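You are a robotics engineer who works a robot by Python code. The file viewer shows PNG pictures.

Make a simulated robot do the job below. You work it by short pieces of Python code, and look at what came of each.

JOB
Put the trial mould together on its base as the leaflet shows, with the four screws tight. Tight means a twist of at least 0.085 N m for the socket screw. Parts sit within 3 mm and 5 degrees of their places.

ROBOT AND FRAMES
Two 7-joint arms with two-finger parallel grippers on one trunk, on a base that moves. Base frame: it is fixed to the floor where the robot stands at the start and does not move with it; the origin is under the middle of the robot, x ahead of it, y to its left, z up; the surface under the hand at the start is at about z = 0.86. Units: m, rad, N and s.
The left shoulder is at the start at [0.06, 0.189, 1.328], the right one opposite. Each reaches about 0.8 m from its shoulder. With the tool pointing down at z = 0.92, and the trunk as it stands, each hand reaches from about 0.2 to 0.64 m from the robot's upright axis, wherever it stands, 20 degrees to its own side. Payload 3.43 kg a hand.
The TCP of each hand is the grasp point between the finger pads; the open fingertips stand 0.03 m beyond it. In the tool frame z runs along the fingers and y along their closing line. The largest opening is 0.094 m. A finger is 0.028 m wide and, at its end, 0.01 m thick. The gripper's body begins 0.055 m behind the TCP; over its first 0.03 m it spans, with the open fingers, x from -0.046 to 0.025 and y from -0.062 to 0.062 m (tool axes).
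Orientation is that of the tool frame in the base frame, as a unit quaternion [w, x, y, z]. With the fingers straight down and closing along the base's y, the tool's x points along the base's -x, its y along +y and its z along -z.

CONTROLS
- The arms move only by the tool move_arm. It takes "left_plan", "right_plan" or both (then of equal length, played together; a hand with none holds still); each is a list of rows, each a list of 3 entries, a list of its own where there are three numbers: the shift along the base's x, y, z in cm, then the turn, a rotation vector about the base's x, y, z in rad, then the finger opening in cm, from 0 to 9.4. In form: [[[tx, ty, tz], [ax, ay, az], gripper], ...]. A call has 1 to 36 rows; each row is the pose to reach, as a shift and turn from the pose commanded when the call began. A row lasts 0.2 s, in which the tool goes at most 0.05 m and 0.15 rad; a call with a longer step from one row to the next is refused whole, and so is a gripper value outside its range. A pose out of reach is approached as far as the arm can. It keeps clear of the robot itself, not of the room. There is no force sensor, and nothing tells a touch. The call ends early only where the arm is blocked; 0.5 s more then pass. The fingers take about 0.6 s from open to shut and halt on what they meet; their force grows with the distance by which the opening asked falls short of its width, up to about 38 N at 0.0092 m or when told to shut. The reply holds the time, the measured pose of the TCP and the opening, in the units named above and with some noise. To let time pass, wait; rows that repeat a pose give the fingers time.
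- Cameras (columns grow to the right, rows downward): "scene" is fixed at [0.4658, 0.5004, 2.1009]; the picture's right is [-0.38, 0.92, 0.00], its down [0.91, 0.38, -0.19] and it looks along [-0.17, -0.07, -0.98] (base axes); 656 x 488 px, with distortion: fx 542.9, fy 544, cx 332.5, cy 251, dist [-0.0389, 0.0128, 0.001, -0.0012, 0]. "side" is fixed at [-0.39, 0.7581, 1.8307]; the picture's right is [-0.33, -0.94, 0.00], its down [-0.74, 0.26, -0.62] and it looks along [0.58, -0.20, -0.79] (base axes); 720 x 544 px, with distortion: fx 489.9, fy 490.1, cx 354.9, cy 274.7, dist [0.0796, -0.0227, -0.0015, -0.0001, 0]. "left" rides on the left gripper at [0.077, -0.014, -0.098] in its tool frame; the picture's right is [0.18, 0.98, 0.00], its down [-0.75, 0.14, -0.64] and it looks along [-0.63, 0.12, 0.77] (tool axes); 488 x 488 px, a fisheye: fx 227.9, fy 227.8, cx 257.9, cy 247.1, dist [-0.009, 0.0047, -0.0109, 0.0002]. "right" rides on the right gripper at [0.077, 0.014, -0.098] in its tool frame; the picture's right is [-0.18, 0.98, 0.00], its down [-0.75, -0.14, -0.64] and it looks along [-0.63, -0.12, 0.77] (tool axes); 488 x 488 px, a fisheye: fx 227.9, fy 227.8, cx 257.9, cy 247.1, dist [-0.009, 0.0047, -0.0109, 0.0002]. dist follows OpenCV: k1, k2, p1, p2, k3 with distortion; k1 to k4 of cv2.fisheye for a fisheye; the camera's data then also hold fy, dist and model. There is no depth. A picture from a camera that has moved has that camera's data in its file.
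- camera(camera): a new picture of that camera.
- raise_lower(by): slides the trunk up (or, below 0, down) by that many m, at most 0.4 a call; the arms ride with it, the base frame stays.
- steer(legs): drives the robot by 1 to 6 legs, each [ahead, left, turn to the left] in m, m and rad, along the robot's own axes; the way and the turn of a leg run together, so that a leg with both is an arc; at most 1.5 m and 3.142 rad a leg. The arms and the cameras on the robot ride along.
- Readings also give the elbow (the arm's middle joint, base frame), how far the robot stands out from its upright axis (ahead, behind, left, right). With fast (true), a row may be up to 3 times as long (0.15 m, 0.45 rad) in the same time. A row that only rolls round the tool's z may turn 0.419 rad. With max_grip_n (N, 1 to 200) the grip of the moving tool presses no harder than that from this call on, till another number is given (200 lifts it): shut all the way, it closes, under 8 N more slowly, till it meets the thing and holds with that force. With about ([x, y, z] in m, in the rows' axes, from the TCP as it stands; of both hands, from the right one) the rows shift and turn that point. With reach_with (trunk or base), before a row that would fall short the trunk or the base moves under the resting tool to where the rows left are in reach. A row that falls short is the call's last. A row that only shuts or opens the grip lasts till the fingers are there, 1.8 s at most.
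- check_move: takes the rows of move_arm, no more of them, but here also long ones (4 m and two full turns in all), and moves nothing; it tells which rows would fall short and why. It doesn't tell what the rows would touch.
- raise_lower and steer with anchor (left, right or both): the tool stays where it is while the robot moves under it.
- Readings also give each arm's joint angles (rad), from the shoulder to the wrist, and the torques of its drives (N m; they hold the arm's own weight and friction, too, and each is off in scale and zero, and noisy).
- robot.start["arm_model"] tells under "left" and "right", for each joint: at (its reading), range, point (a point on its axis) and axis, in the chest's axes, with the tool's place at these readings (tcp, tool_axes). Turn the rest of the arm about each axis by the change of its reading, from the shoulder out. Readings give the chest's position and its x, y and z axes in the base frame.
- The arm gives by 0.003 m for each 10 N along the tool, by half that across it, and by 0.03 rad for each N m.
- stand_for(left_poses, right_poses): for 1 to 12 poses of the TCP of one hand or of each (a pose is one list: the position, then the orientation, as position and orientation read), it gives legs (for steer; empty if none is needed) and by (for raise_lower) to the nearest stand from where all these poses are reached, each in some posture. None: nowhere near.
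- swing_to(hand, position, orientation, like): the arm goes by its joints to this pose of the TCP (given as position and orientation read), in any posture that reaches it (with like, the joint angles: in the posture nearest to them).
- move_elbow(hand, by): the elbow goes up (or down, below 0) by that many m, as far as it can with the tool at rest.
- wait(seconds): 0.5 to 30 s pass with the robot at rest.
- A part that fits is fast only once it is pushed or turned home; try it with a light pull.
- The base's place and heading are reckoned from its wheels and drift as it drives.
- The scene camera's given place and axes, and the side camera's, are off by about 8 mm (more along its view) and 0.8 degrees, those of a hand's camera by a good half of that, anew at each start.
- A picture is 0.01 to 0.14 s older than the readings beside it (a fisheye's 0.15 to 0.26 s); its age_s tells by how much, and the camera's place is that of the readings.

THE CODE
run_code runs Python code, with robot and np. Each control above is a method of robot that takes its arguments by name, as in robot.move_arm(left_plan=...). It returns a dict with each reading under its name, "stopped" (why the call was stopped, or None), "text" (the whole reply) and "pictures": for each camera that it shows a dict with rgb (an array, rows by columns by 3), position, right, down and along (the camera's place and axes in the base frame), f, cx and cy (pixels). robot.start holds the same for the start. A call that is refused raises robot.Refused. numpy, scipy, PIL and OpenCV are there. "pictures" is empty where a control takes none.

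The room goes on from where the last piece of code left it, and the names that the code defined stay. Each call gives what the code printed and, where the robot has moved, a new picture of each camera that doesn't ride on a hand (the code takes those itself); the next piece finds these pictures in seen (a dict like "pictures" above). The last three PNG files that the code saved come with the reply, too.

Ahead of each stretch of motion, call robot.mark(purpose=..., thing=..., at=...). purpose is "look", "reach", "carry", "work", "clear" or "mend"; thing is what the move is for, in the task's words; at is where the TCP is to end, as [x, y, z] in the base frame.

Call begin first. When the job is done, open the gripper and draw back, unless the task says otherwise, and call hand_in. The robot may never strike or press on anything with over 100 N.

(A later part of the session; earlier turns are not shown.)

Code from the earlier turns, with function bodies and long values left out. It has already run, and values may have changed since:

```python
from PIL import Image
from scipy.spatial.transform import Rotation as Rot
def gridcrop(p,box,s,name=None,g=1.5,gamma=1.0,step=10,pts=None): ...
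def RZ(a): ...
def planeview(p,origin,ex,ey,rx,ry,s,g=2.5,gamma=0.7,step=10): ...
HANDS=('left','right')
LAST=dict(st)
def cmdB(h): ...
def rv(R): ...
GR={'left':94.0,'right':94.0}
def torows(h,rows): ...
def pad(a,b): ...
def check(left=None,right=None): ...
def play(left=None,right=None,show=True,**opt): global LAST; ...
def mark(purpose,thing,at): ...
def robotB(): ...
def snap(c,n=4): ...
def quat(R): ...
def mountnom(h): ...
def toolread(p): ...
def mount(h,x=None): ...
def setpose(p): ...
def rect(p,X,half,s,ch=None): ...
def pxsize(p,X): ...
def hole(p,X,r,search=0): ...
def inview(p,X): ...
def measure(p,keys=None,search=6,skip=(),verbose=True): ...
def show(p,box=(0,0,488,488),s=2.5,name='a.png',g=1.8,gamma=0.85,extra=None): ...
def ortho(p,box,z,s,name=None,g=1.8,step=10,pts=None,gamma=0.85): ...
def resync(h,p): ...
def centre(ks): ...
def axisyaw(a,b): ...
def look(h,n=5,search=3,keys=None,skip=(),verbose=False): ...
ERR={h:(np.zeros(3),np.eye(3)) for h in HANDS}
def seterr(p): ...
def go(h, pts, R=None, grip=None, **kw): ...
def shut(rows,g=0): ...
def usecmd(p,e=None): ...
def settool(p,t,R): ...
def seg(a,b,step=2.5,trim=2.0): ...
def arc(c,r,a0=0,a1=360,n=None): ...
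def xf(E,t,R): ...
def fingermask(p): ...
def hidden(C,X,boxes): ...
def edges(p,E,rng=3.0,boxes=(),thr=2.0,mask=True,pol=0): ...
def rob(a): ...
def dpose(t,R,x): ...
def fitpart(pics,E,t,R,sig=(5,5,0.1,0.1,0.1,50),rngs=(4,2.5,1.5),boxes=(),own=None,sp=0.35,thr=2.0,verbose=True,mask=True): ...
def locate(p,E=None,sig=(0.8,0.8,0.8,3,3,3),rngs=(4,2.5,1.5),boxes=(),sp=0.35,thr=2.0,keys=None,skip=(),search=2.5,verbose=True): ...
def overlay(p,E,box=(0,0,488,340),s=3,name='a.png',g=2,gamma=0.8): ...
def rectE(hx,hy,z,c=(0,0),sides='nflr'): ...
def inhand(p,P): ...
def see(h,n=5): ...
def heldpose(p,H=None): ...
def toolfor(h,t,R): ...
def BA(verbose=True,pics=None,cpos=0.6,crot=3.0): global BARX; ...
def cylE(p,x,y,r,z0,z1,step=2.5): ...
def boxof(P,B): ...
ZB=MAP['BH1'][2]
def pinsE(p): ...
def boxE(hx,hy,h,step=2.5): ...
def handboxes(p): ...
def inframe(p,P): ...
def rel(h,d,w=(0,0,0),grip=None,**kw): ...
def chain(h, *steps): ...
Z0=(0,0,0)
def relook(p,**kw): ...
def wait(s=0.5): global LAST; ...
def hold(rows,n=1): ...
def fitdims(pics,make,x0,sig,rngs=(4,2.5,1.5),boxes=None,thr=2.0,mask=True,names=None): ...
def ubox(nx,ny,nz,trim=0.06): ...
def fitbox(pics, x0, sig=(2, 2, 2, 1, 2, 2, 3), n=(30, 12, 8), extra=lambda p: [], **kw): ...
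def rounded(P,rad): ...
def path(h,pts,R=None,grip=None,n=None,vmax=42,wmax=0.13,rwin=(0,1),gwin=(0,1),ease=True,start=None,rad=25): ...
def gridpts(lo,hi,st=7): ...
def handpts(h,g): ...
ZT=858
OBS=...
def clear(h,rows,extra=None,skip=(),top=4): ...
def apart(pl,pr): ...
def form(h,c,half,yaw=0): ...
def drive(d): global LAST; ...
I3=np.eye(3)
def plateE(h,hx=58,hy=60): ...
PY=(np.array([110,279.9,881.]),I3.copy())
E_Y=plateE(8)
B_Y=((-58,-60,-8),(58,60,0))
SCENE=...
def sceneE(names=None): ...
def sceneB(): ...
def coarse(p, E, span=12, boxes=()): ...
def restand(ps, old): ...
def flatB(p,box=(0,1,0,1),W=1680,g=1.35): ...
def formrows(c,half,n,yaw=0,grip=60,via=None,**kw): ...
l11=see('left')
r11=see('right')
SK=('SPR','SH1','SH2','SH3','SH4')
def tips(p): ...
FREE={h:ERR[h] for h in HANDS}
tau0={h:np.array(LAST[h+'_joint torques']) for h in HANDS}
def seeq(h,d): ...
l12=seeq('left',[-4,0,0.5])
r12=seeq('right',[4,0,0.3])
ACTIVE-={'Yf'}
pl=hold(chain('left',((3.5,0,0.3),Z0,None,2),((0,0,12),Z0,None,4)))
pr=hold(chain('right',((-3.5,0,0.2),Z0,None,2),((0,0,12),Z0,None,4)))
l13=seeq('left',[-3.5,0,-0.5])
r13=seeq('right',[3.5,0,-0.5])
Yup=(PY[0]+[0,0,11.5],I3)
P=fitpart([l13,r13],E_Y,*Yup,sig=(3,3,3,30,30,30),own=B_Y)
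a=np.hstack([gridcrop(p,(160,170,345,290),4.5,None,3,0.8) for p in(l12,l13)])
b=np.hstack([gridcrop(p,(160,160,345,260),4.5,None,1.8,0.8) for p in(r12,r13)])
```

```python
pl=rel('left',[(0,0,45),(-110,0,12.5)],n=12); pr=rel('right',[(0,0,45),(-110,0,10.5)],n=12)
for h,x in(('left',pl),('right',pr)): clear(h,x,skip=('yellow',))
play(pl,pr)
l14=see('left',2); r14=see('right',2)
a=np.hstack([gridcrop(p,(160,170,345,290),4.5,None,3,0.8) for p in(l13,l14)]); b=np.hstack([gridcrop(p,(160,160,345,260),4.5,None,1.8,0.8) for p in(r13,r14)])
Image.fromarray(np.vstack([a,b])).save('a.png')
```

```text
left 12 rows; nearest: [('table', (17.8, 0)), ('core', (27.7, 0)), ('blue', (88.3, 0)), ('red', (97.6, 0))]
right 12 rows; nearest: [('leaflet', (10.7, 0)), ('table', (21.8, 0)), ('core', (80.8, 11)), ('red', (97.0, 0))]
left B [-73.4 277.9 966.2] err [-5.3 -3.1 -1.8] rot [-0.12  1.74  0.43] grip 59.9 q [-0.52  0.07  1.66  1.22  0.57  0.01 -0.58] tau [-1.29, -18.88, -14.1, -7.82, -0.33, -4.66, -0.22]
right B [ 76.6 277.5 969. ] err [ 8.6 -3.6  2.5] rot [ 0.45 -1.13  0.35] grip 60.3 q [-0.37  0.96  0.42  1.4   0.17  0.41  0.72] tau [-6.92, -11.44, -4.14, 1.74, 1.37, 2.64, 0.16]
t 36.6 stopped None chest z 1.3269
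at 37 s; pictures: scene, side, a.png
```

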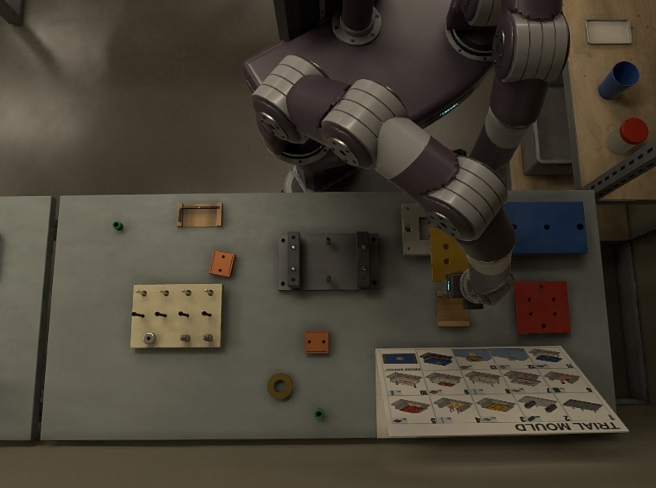

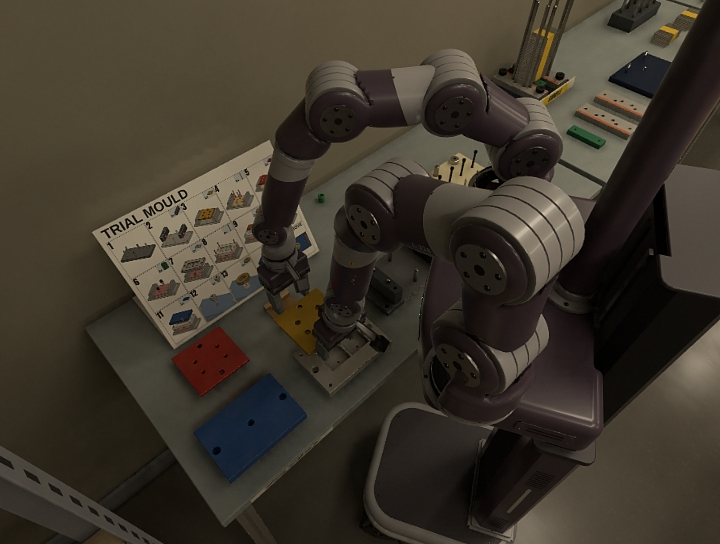

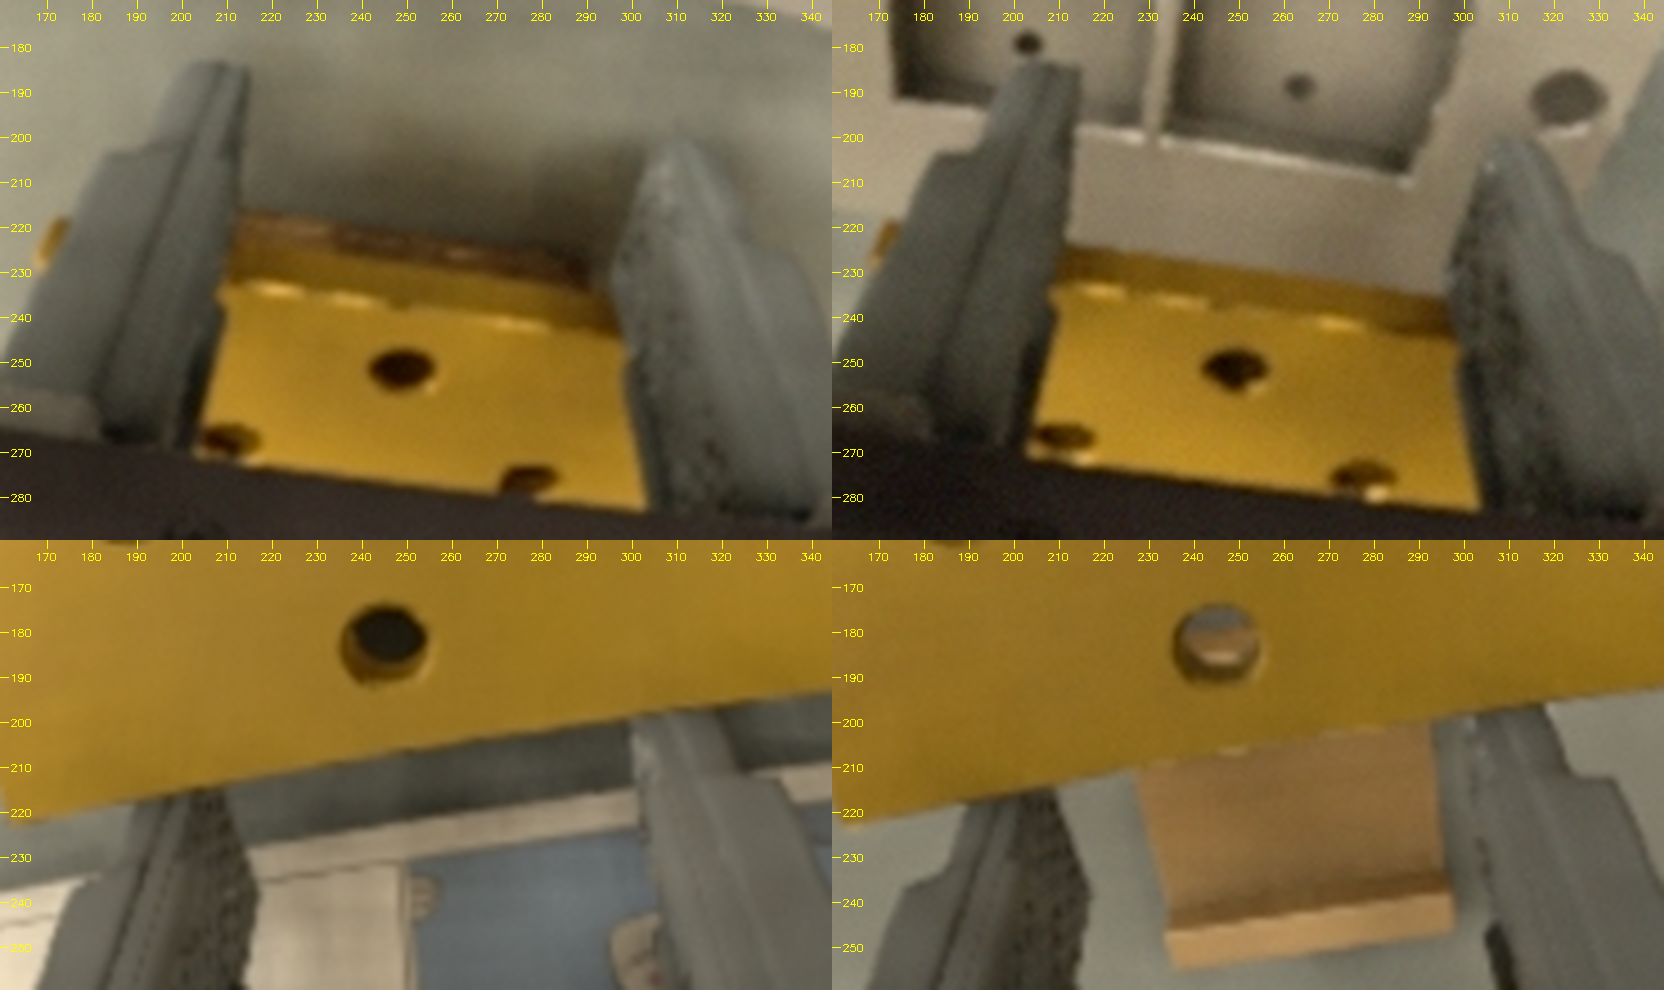

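```python
del SCENE['yellow']; del OBS['yellow']; OBS['riserY']=((55,240,ZT),(165,320,873))
old=dict(ERR)
drive((1,-283))
l15=see('left'); r15=see('right')
for p in(l15,r15): p['loose']=20
Image.fromarray(np.hstack([show(p,(0,0,488,340),1.7,None,g=2.2) for p in (l15,r15)])).save('a.png')
HY={h:inhand(p,P) for h,p in(('left',l13),('right',r13))}
SCENE['ins2']=((np.array([180.3,-28.5,872]),RZ(np.radians(89.5))),rectE(26.5,24.5,0),((-26.5,-24.5,-14),(26.5,24.5,0)))
bx=sceneB()+[boxof(heldpose(r15,HY['right']),B_Y)]
for p in(l15,r15):
    coarse(p,sceneE(),12,bx); locate(p,sceneE(['base','railL','railR','core','rack']),sig=(3,3,2,5,8,10),boxes=bx,skip=SK,search=3)
restand([l15,r15],old)
PYh=fitpart([l15,r15],E_Y,*heldpose(r15,HY['right']),sig=(3,3,3,30,30,30),own=B_Y); print(PYh[0].round(2),np.degrees(rv(PYh[1])).round(2))
EE=np.vstack([sceneE(['base','railL','railR']),xf(E_Y,*PYh)])
overlay(l15,EE,(80,100,440,320),4.5,'b.png',g=3); overlay(r15,EE,(60,0,440,280),4.2,'c.png',g=1.8);
```

```text
robot (array([-318.1103, -199.3519]), np.float64(30.27624199040672)) None
left B [-73.   -7.9 966.5] err [-6.4 -6.  -1.5] rot [-0.12  1.74  0.26] grip 59.9 q [-0.52  0.07  1.66  1.22  0.57  0.01 -0.58] tau [0.02, -18.52, -14.19, -8.29, -0.39, -4.57, -0.22]
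right B [ 77.9  -7.8 968.8] err [ 8.3 -6.4  2.3] rot [ 0.56 -1.16  0.06] grip 60.3 q [-0.37  0.96  0.43  1.4   0.17  0.41  0.73] tau [-6.88, -10.31, -4.55, 1.29, 1.24, 2.85, 0.13]
t 39.0 stopped None chest z 1.3273
coarse (np.float64(-1.0), np.float64(0.0))
left 38 moved [ 0.08 -0.48  0.48 -0.68 12.95  1.  ] +- [0.11 0.13 0.11 0.53 1.09 0.45] {'BH1': [0.1, -0.7], 'BH2': [0.1, -0.4], 'C1': [-0.3, -0.1], 'C4': [-0.4, 0.2], 'I1a': [0.2, -0.3], 'I1b': [0.1, -0.1]} edges 791 0.28
   tool [-77.56  -2.1  965.76] [ -0.43 -10.13   0.42] err [-11.03  -0.22  -2.23] [-3.2 34.2  7.8]
coarse (np.float64(6.0), np.float64(-2.0))
right 39 moved [ -8.94   0.79   3.01   6.13 -30.9    0.72] +- [0.15 0.1  0.11 0.59 1.11 0.37] {'I1a': [-0.0, -0.0], 'I1b': [-0.1, -0.1], 'I2a': [-0.1, 0.1], 'I2b': [0.1, -0.1]} edges 447 0.17
   tool [ 72.94  -1.22 969.47] [0.55 4.61 0.37] err [3.35 0.21 2.99] [ 10.8 -21.6   4.8]
restand 0.05 [[-0.9 -0.5  0.5]
 [-2.9 -1.2  3. ]] {'left': array([-9.1,  0.7, -2.2]), 'right': array([5.3, 1. , 3. ])} (array([-319.8685, -200.4716]), np.float64(30.32535724155562))
fit [ 0.61  0.01  1.56 -9.08 39.02  2.25] +- [0.08 0.14 0.11 4.69 1.83 1.6 ] n [44, 152] med 0.16
[  0.04  -2.19 949.16] [0.06 0.   0.55]
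at 39 s; pictures: scene, side, a.png, b.png, c.png
```

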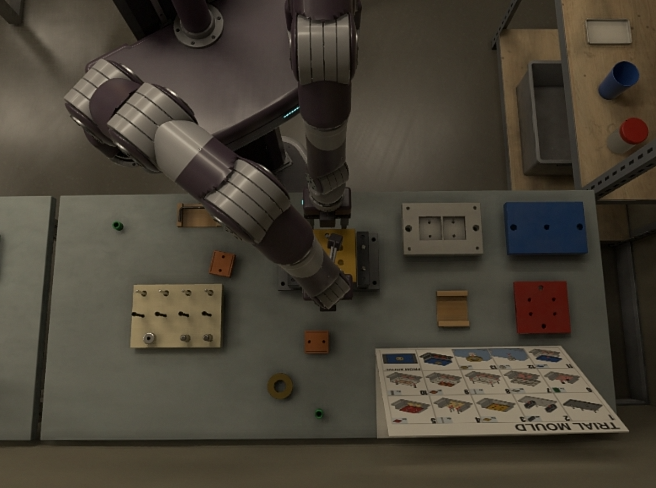

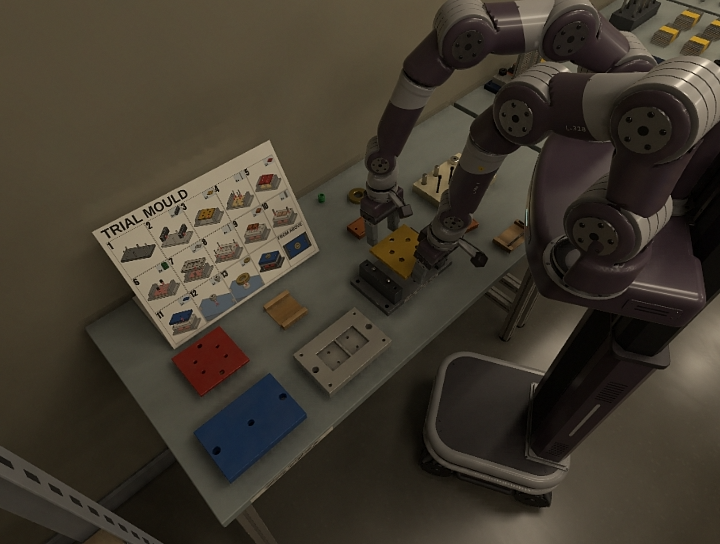

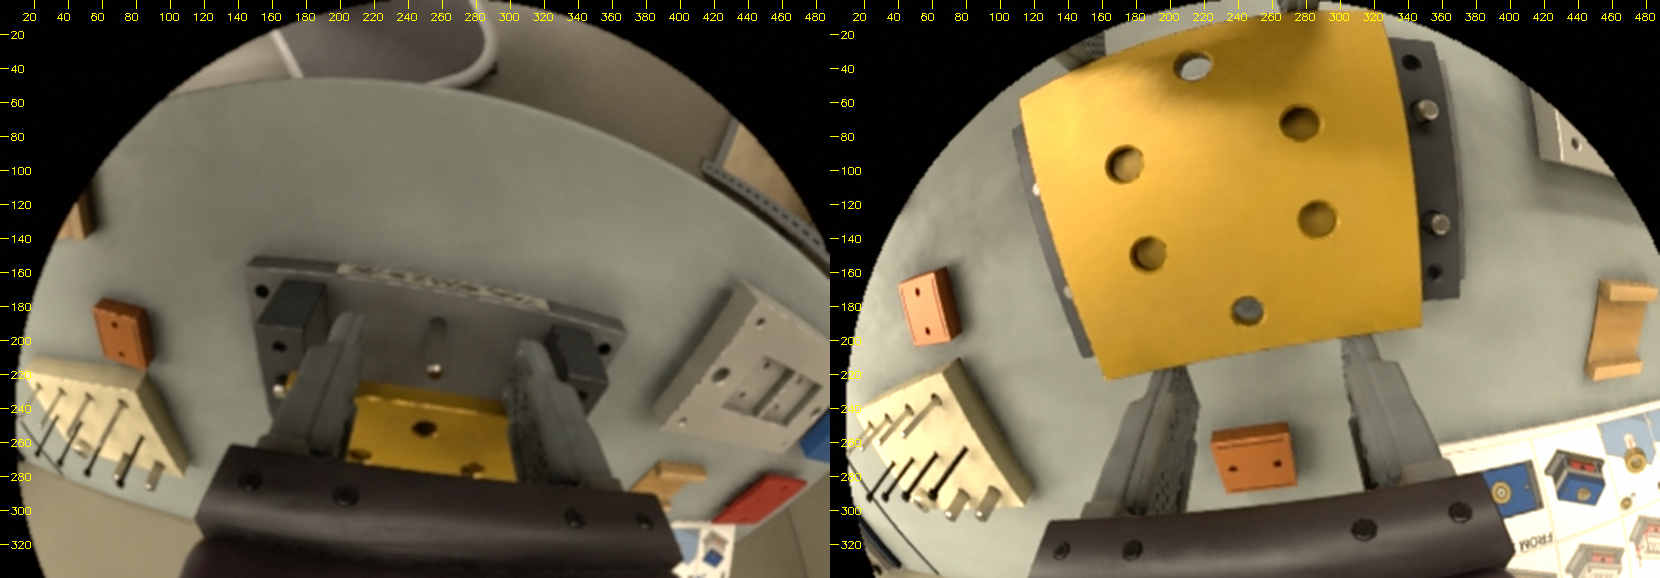

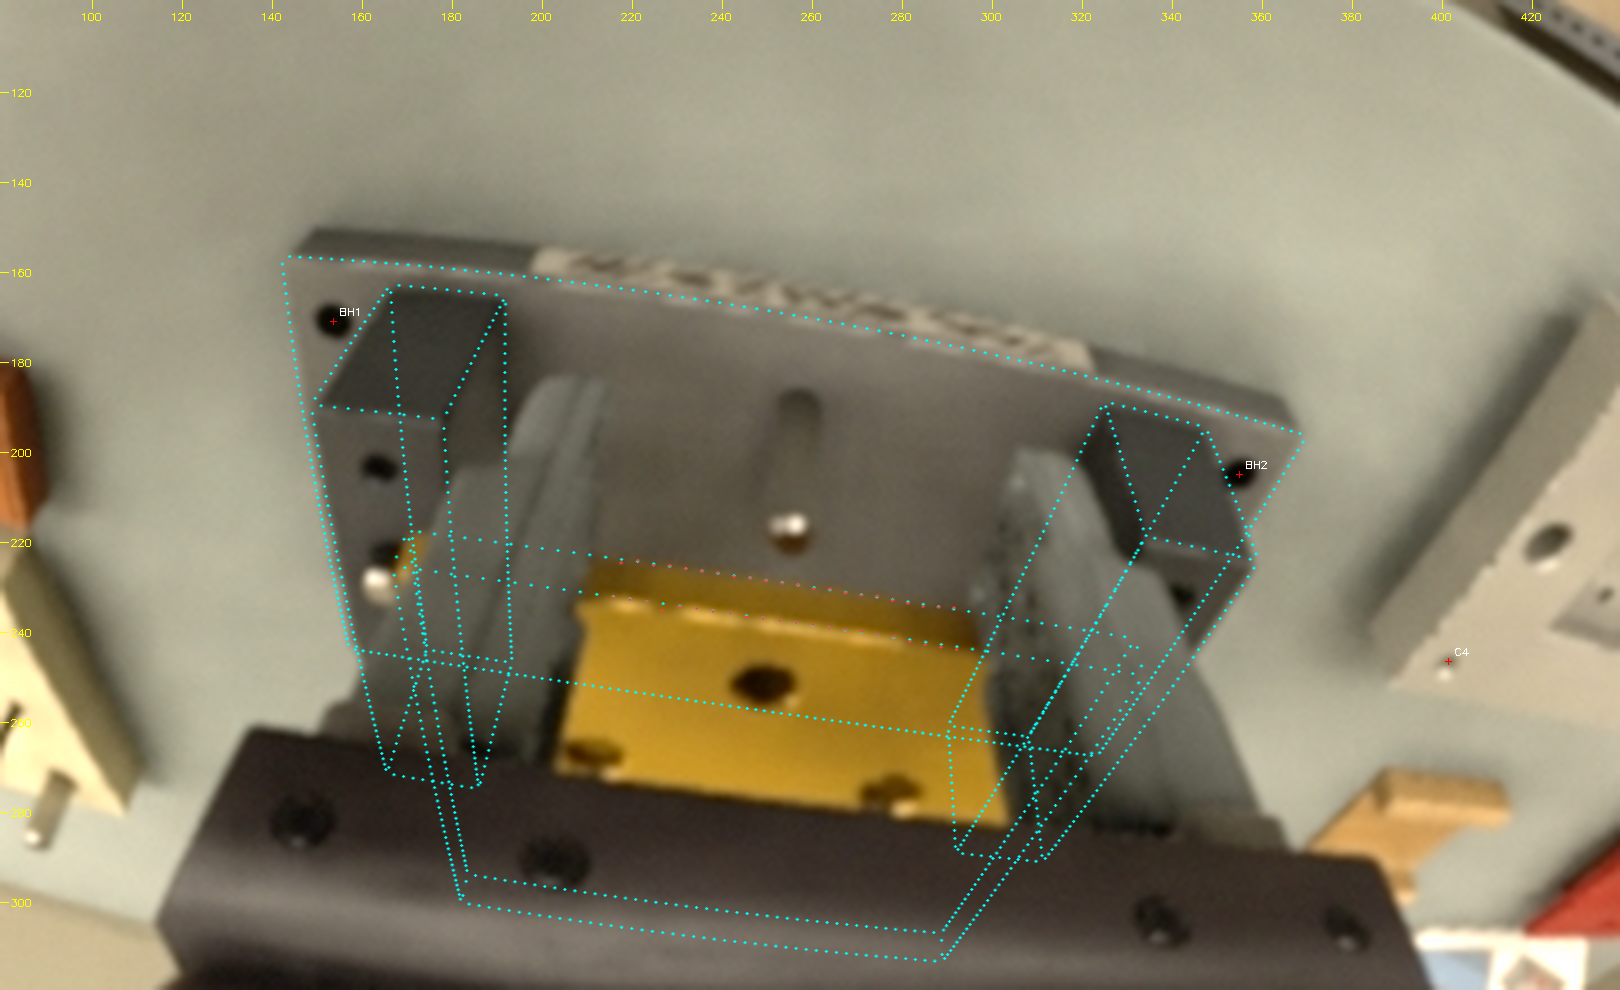

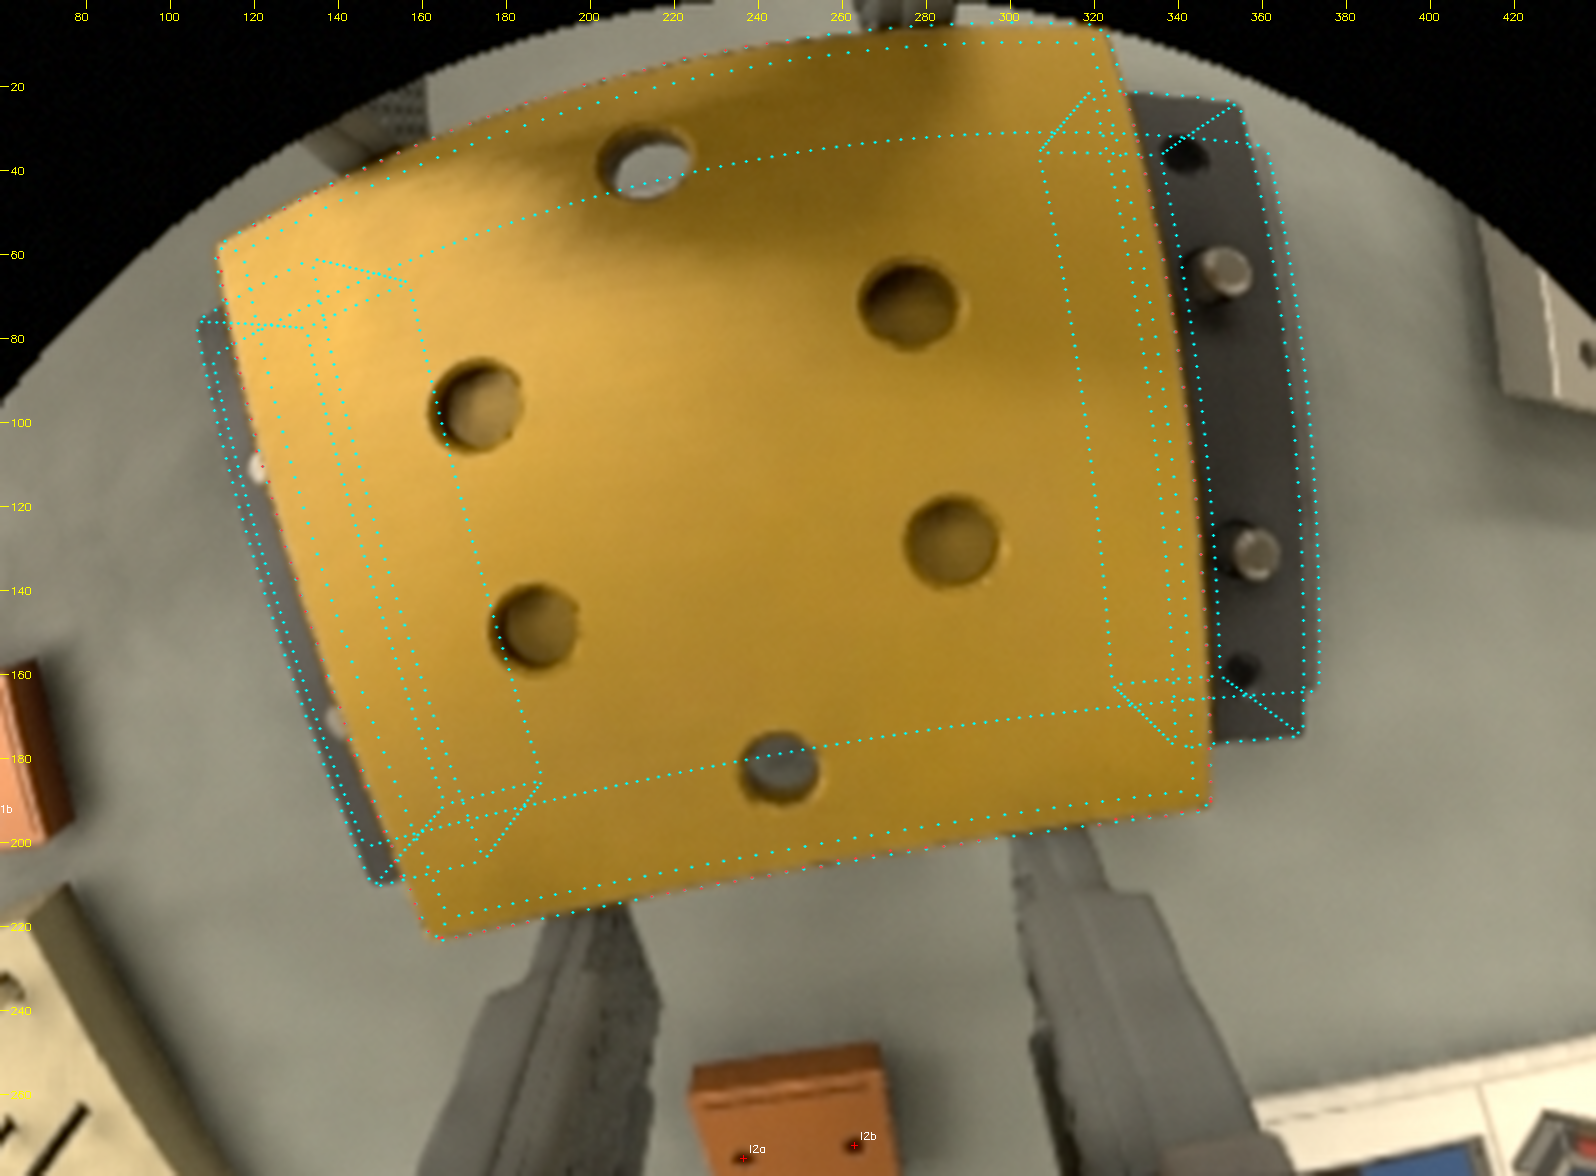

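```python
def both(c,*steps):
    # rigid moves of both hands about point c; steps: (shift, turn deg, rows)
    out={h:[] for h in HANDS}; S={h:cmdB(h) for h in HANDS}; c=np.array(c,float)
    for d,w,n in steps:
        d=np.array(d,float); w=np.radians(w); t=np.arange(1,n+1)/n; s=t*t*(3-2*t) if n>3 else t
        for h in HANDS:
            for a in s:
                Q=Rot.from_rotvec(w*a).as_matrix(); out[h].append((c+Q@(S[h][0]-c)+d*a,Q@S[h][1],GR[h]))
            S[h]=out[h][-1][:2]
        c=c+d
    return out['left'],out['right']
HY={h:inhand(p,PYh) for h,p in(('left',l15),('right',r15))}
pl,pr=both(PYh[0],((0,2.2,-24),(0,0,-0.55),5))
play(hold(pl),hold(pr))
def twolook(E,B,H,names,extra=None,sigp=(3,3,3,30,30,30),skip=SK,sig=(1.5,1.5,3,5,8,5)):
    pl,pr=see('left'),see('right')
    bx=sceneB()+[boxof(heldpose(pr,H['right']),B)]
    for p in(pl,pr):
        p['loose']=20; EE=sceneE(names) if extra is None else np.vstack([sceneE(names),extra(p)])
        locate(p,EE,sig=sig,boxes=bx,skip=skip)
    P=fitpart([pl,pr],E,*heldpose(pr,H['right']),sig=sigp,own=B,boxes=sceneB()); print('PLATE',P[0].round(2),np.degrees(rv(P[1])).round(2))
    return pl,pr,P
posts=lambda p:np.vstack([cylE(p,x,0,4.5,ZB+2,ZB+37) for x in(-43,43)])
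l16,r16,PYh=twolook(E_Y,B_Y,HY,['base','railL','railR','core','rack'],posts)
EE=np.vstack([sceneE(['base','railL','railR']),xf(E_Y,*PYh),arc((-43,0,913),3.5),arc((43,0,913),3.5)])
overlay(l16,EE,(110,140,410,300),5.5,'a.png',g=2.2)
a=ortho(r16,(-65,65,-95,95),PYh[0][2],8,pts=[(-43,0,5.3),(43,0,5.3),(16,27,5.5),(-16,27,5.5),(16,-27,5.5),(-16,-27,5.5)],g=1.4); Image.fromarray(a).save('b.png')
Image.fromarray(planeview(l16,np.array([-65,0,865.]),np.array([0,-1000.,0]),np.array([0,0,-1000.]),(-80,80),(-12,12),10,g=1.8,gamma=1,step=100)).save('c.png')
```

```text
left B [-76.1  -4.3 943.6] err [-7.7 -4.4 -0.4] rot [0.03 1.71 0.48] grip 60.3 q [-0.51  0.23  1.6   1.19 -0.08 -0.06  0.06] tau [-0.02, -20.7, -13.26, -7.44, -0.2, -5.73, -0.11]
right B [ 75.9  -3.7 943.8] err [ 8.2 -3.   1.3] rot [ 0.42 -1.14  0.26] grip 60.3 q [-0.37  1.03  0.42  1.34  0.18  0.39  0.73] tau [-6.74, -11.01, -3.84, 1.83, 0.99, 2.71, 0.11]
t 40.6 stopped None chest z 1.3295
left 40 moved [-0.29 -0.13  2.59  4.94  1.12  4.94] +- [0.09 0.12 0.1  0.52 1.03 0.48] {'BH1': [0.3, -0.7], 'BH2': [0.0, -0.4], 'C1': [-0.5, 0.0], 'C4': [0.1, 0.1], 'I1a': [0.3, -0.2], 'I1b': [0.3, -0.0]} edges 704 0.27
   tool [-77.86   0.63 944.35] [ -0.19 -10.07   0.13] err [-9.4   0.55  0.35] [ 1.7 35.3 11.9]
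right 41 moved [-0.15  0.43  1.49 -1.31 -1.65  3.78] +- [0.13 0.08 0.11 0.65 1.05 0.42] {'I1b': [-0.2, -0.0], 'I2a': [0.3, -0.0], 'I2b': [0.4, -0.1]} edges 426 0.18
   tool [ 72.79   0.76 946.96] [0.5  4.52 0.04] err [5.13 1.42 4.48] [  9.5 -23.2   7.7]
fit [ 0.12  0.11  0.36 -7.31 12.93 -0.84] +- [0.08 0.14 0.11 4.74 1.88 1.67] n [42, 148] med 0.18
PLATE [  0.04   0.29 926.89] [-0.42  0.66  0.17]
at 41 s; pictures: scene, side, a.png, b.png, c.png
```

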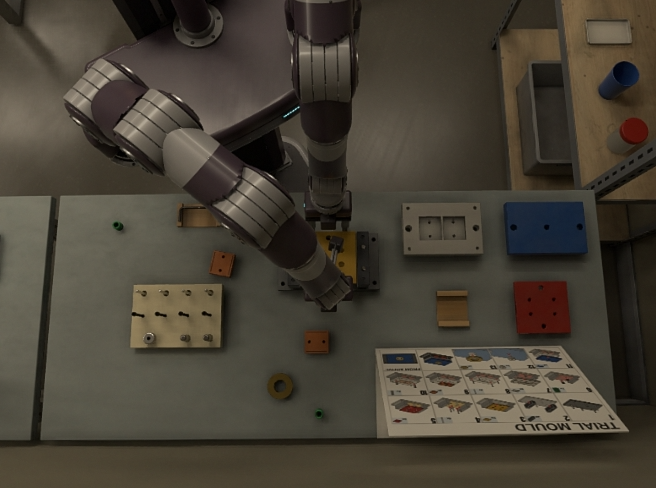

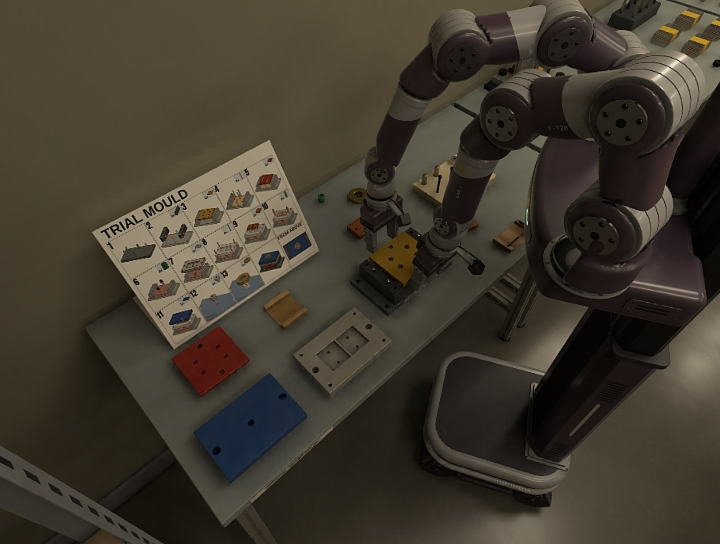

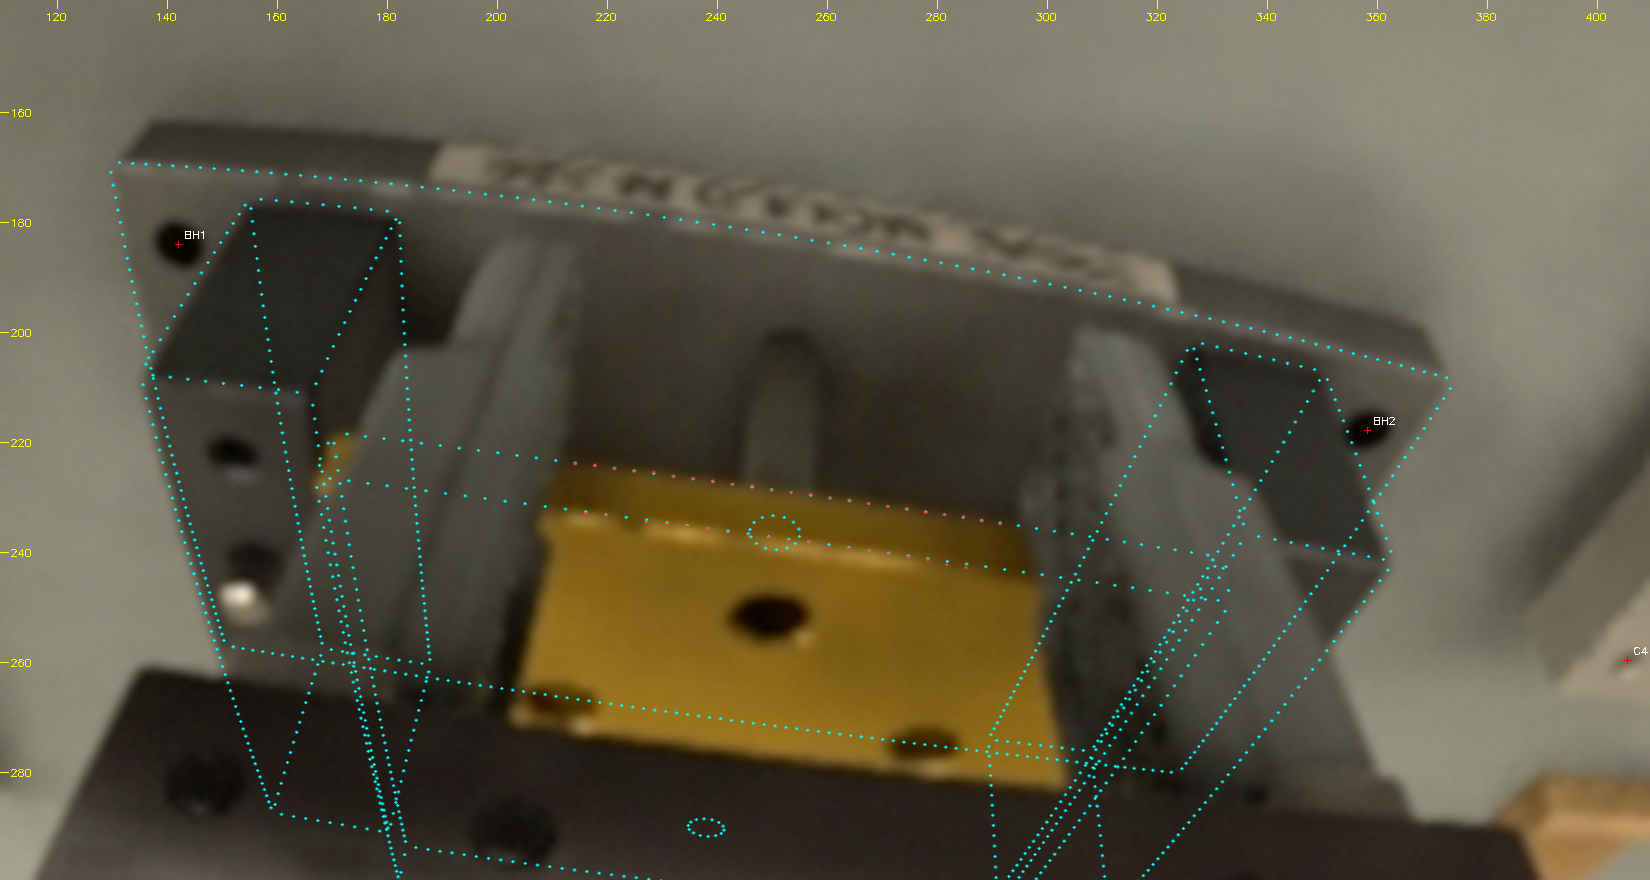

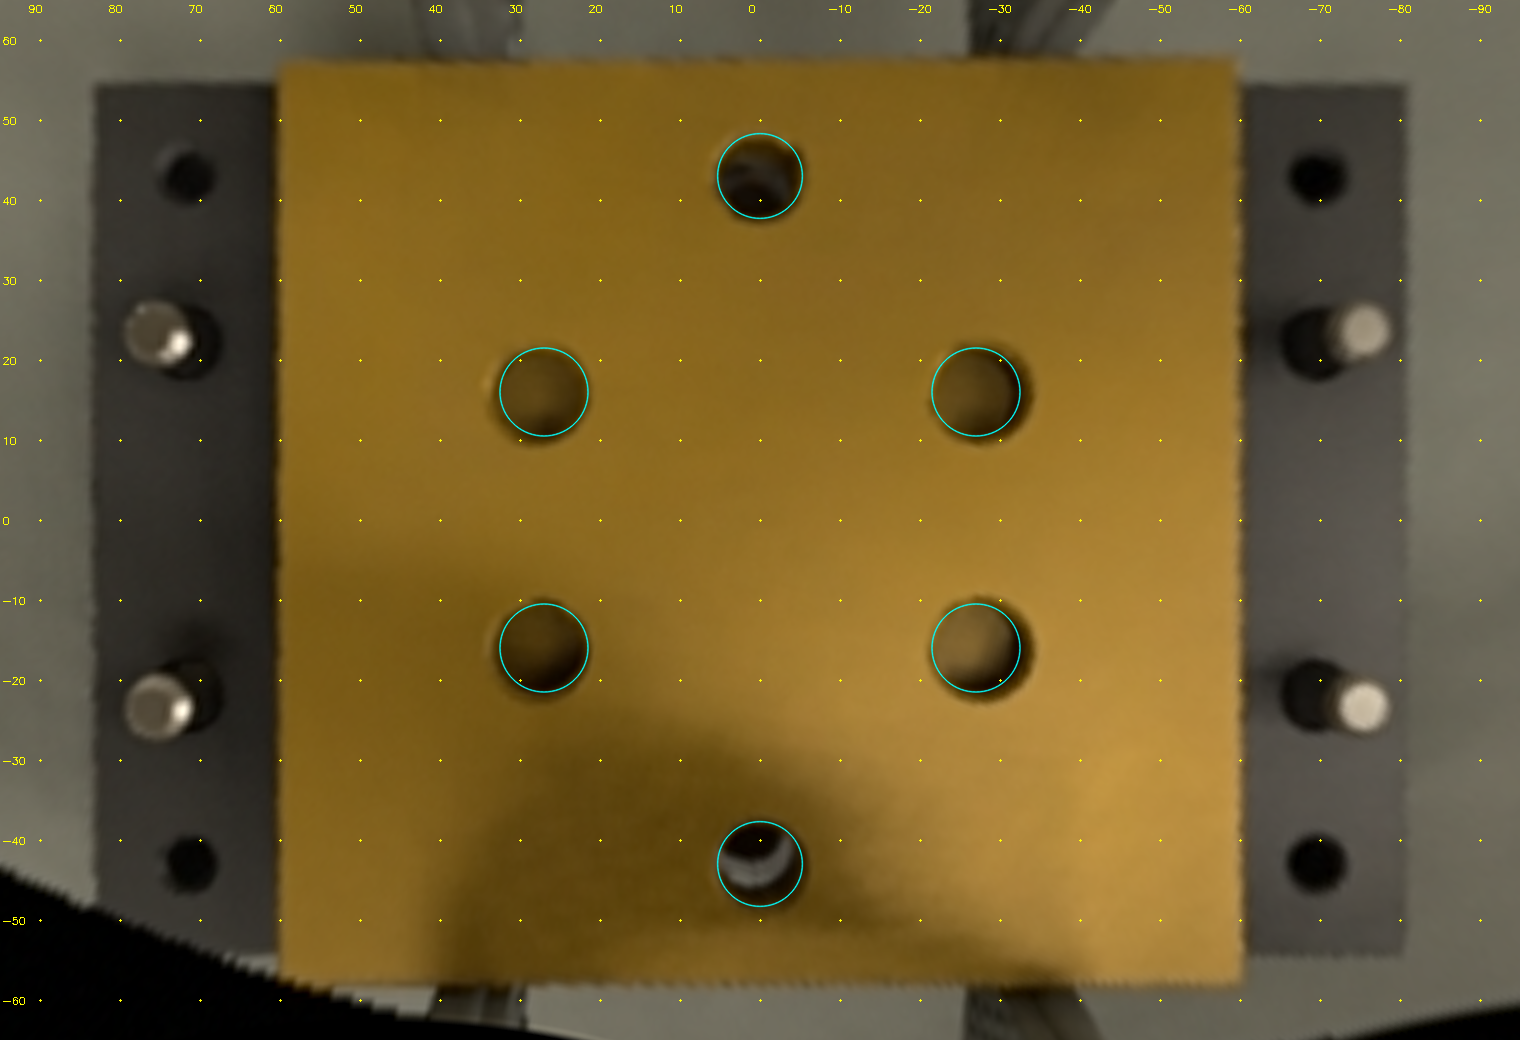

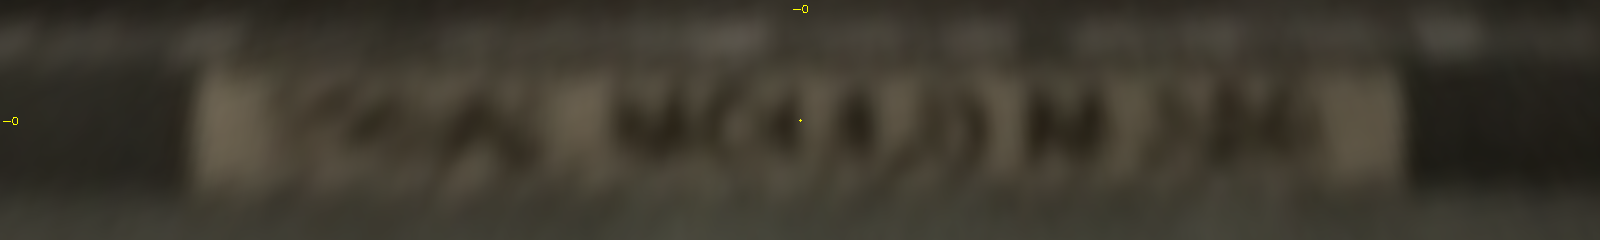

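```python
HY={h:inhand(p,PYh) for h,p in(('left',l16),('right',r16))}
pl,pr=both(PYh[0],((0,-0.3,-13),(0.2,-0.3,-0.1),4))
play(hold(pl),hold(pr))
l17,r17,PYh=twolook(E_Y,B_Y,HY,['base','railL','railR','core','rack'])
Image.fromarray(ortho(r17,(-65,65,-95,95),PYh[0][2],7,g=1.4)).save('b.png')
```

```text
left B [-75.2  -4.4 929.9] err [-6.6 -4.3 -0.7] rot [0.28 1.81 0.39] grip 59.6 q [-0.51  0.33  1.56  1.17  0.01 -0.11 -0.03] tau [-0.01, -20.87, -13.44, -7.38, -0.36, -5.65, -0.17]
right B [ 76.   -5.1 932.4] err [ 8.5 -4.   2.6] rot [ 0.44 -0.88  0.12] grip 60.0 q [-0.37  1.08  0.42  1.31  0.18  0.38  0.73] tau [-6.8, -11.23, -4.04, 1.57, 1.02, 2.59, 0.04]
t 41.8 stopped None chest z 1.332
left 42 moved [ 0.3   0.13 -1.17  1.28  2.71 -0.61] +- [0.1  0.14 0.1  0.56 1.08 0.57] {'BH2': [-0.0, -0.2], 'C1': [-0.6, 0.1], 'C4': [0.6, 0.0], 'I1a': [0.4, -0.1], 'I1b': [0.3, -0.1]} edges 604 0.34
   tool [-77.65   0.52 929.82] [  0.07 -10.21  -0.04] err [-9.1   0.68 -0.81] [ 3.  38.  11.3]
right 43 moved [ 0.83  0.78 -2.11 -7.3   7.73 -2.34] +- [0.14 0.07 0.13 0.81 1.5  0.53] {'I1b': [0.0, -0.1]} edges 382 0.2
   tool [ 73.54   1.07 932.2 ] [ 0.3   4.67 -0.2 ] err [5.96 2.21 2.36] [  2.3 -15.5   5.4]
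fit [-0.11 -0.11  0.36 -2.89 -0.69 -1.42] +- [0.08 0.15 0.11 4.96 1.85 1.62] n [41, 146] med 0.17
PLATE [  0.62   0.71 912.67] [-0.8   0.76 -0.14]
at 42 s; pictures: scene, side, b.png
```

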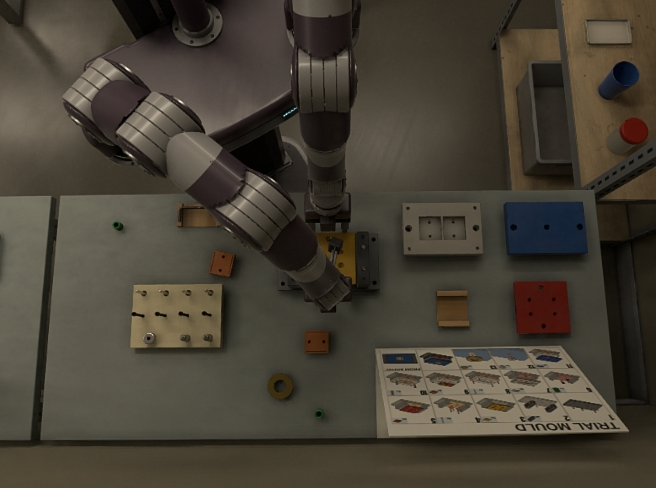

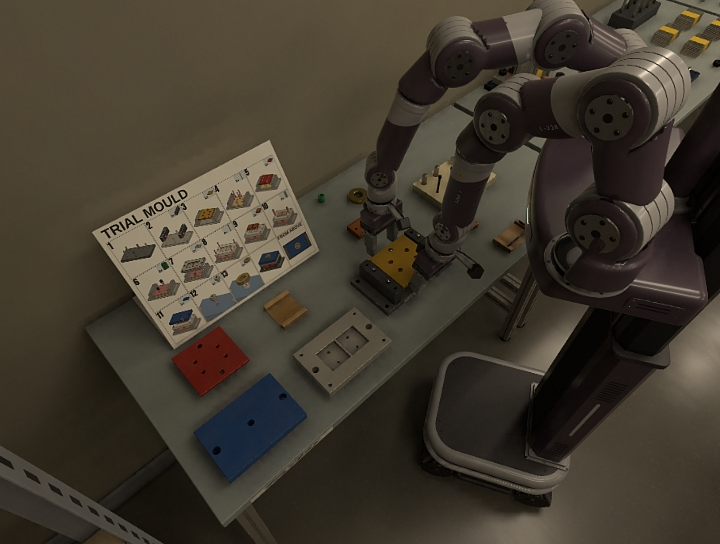

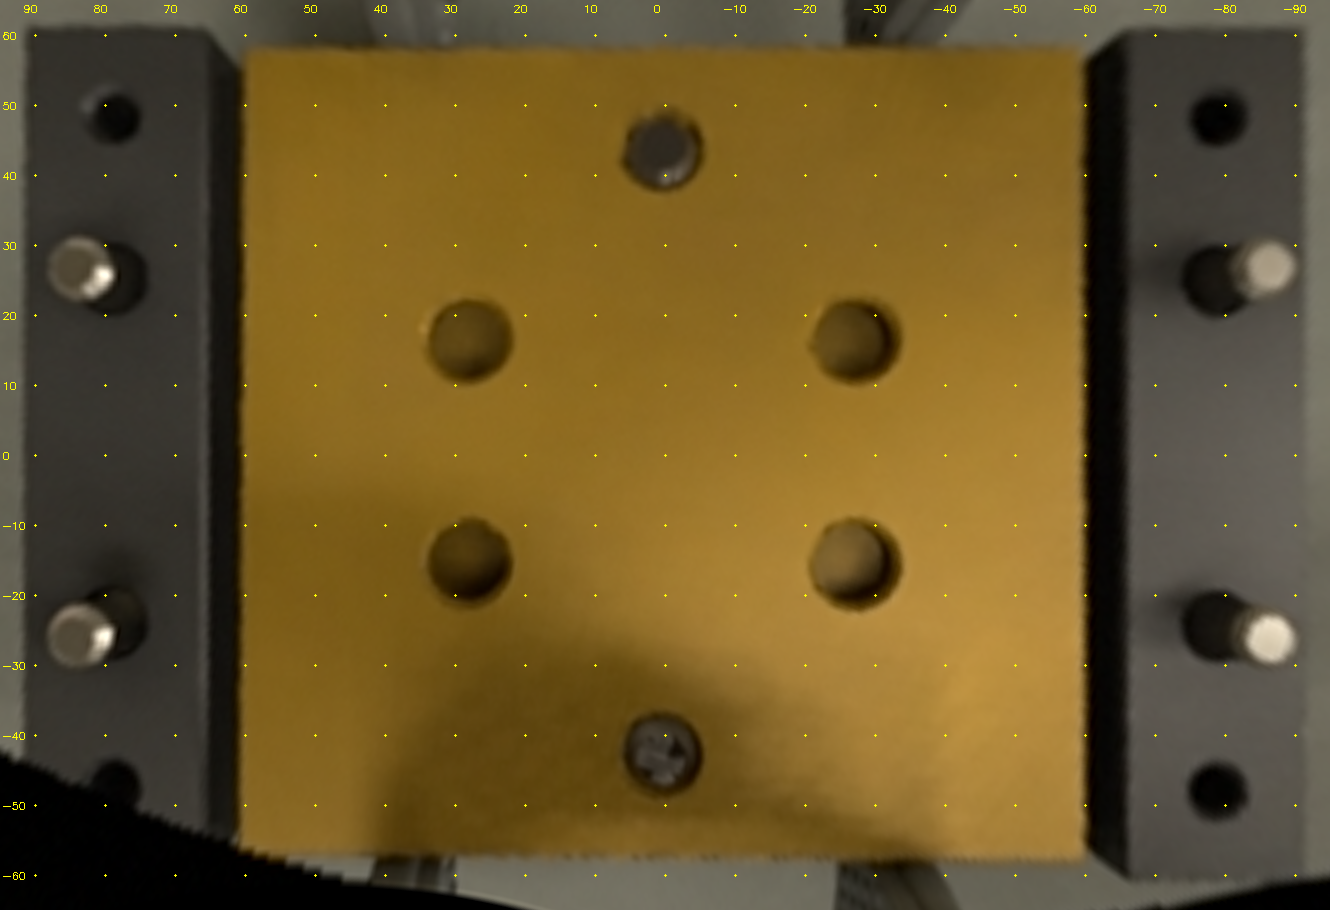

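```python
pl,pr=both(PYh[0],((-0.2,-0.2,-30.3),(0.2,-0.2,0),6))
def then(rows,*steps,h=None):
    s0=rows[-1]; rows=list(rows)
    for d,w,g,n in steps:
        rr=path(h,s0[0]+np.array(d,float),Rot.from_rotvec(np.radians(w)).as_matrix()@s0[1],g,n=n,start=s0,ease=n>3); rows+=rr; s0=rr[-1]
    return rows
pl=then(pl,((-8.5,0,0),Z0,None,4),((-3.5,0,0.5),Z0,None,1),h='left'); pr=then(pr,((7.5,0,0),Z0,None,4),((4,0,0.5),Z0,None,1),h='right')
play(hold(pl),hold(pr))
ERR.update(FREE)
PYf=(np.array([0,0,ZB+8]),I3)
l18,r18=see('left'),see('right')
bx=sceneB()+[boxof(PYf,B_Y)]
for p in(l18,r18): locate(p,sceneE(['base','railL','railR','core','rack']),sig=(3,3,3,8,8,8),boxes=bx,skip=SK,search=4); print('   tip',tips(p).round(2))
P=fitpart([l18,r18],E_Y,*PYf,sig=(3,3,3,30,30,30),own=B_Y,boxes=sceneB()); print('PLATE',P[0].round(2),np.degrees(rv(P[1])).round(2))
EE=np.vstack([sceneE(['base','railL','railR']),xf(E_Y,*PYf)])
overlay(l18,EE,(90,140,420,300),5,'a.png',g=3); overlay(r18,EE,(30,0,450,280),3.8,'b.png',g=1.8);
```

```text
left B [-78.4  -4.3 903.1] err [ 2.4 -3.9  2.5] rot [-0.01 -0.21  0.09] grip 59.8 q [-0.51  0.45  1.58  1.08 -0.02 -0.19 -0.01] tau [0.84, -9.92, -4.36, -0.85, 0.25, -0.45, -0.04]
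right B [ 79.1  -5.8 905.4] err [ 0.3 -4.4  5.1] rot [-0.34  0.61 -0.55] grip 59.8 q [-0.35  1.19  0.4   1.21  0.21  0.41  0.7 ] tau [1.69, -11.73, -7.6, -2.93, -0.72, -1.08, -0.29]
t 44.4 stopped None chest z 1.3314
left 44 moved [ 2.01  1.65  3.08 -3.71  4.9   3.39] +- [0.12 0.14 0.11 0.61 1.19 0.87] {'BH2': [-0.0, -0.1], 'C1': [-1.3, 0.1], 'C4': [-0.8, 0.6], 'I1a': [0.9, -0.1]} edges 494 0.39
   tool [-80.46   0.55 904.08] [ -0.13 -12.35  -0.3 ] err [0.35 0.98 3.49] [-3.8  4.1  6.4]
   tip [-60.66   0.4  877.7 ]
right 45 moved [  0.04  -0.82  -0.11  -8.88  -5.15 -14.34] +- [0.14 0.14 0.22 1.26 2.21 0.85] {} edges 317 0.43
   tool [ 77.78  -2.54 902.25] [-0.15  5.31 -1.26] err [-1.03 -1.14  1.99] [ -9.9  -0.6 -12.7]
   tip [ 61.37  -2.28 873.65]
fit [  1.24  -0.51  -2.93 -11.9   21.8  -14.48] +- [0.11 0.2  0.16 7.28 2.87 1.99] n [29, 110] med 0.18
PLATE [  1.24  -0.51 877.28] [-0.68  1.25 -0.83]
at 44 s; pictures: scene, side, a.png, b.png
```

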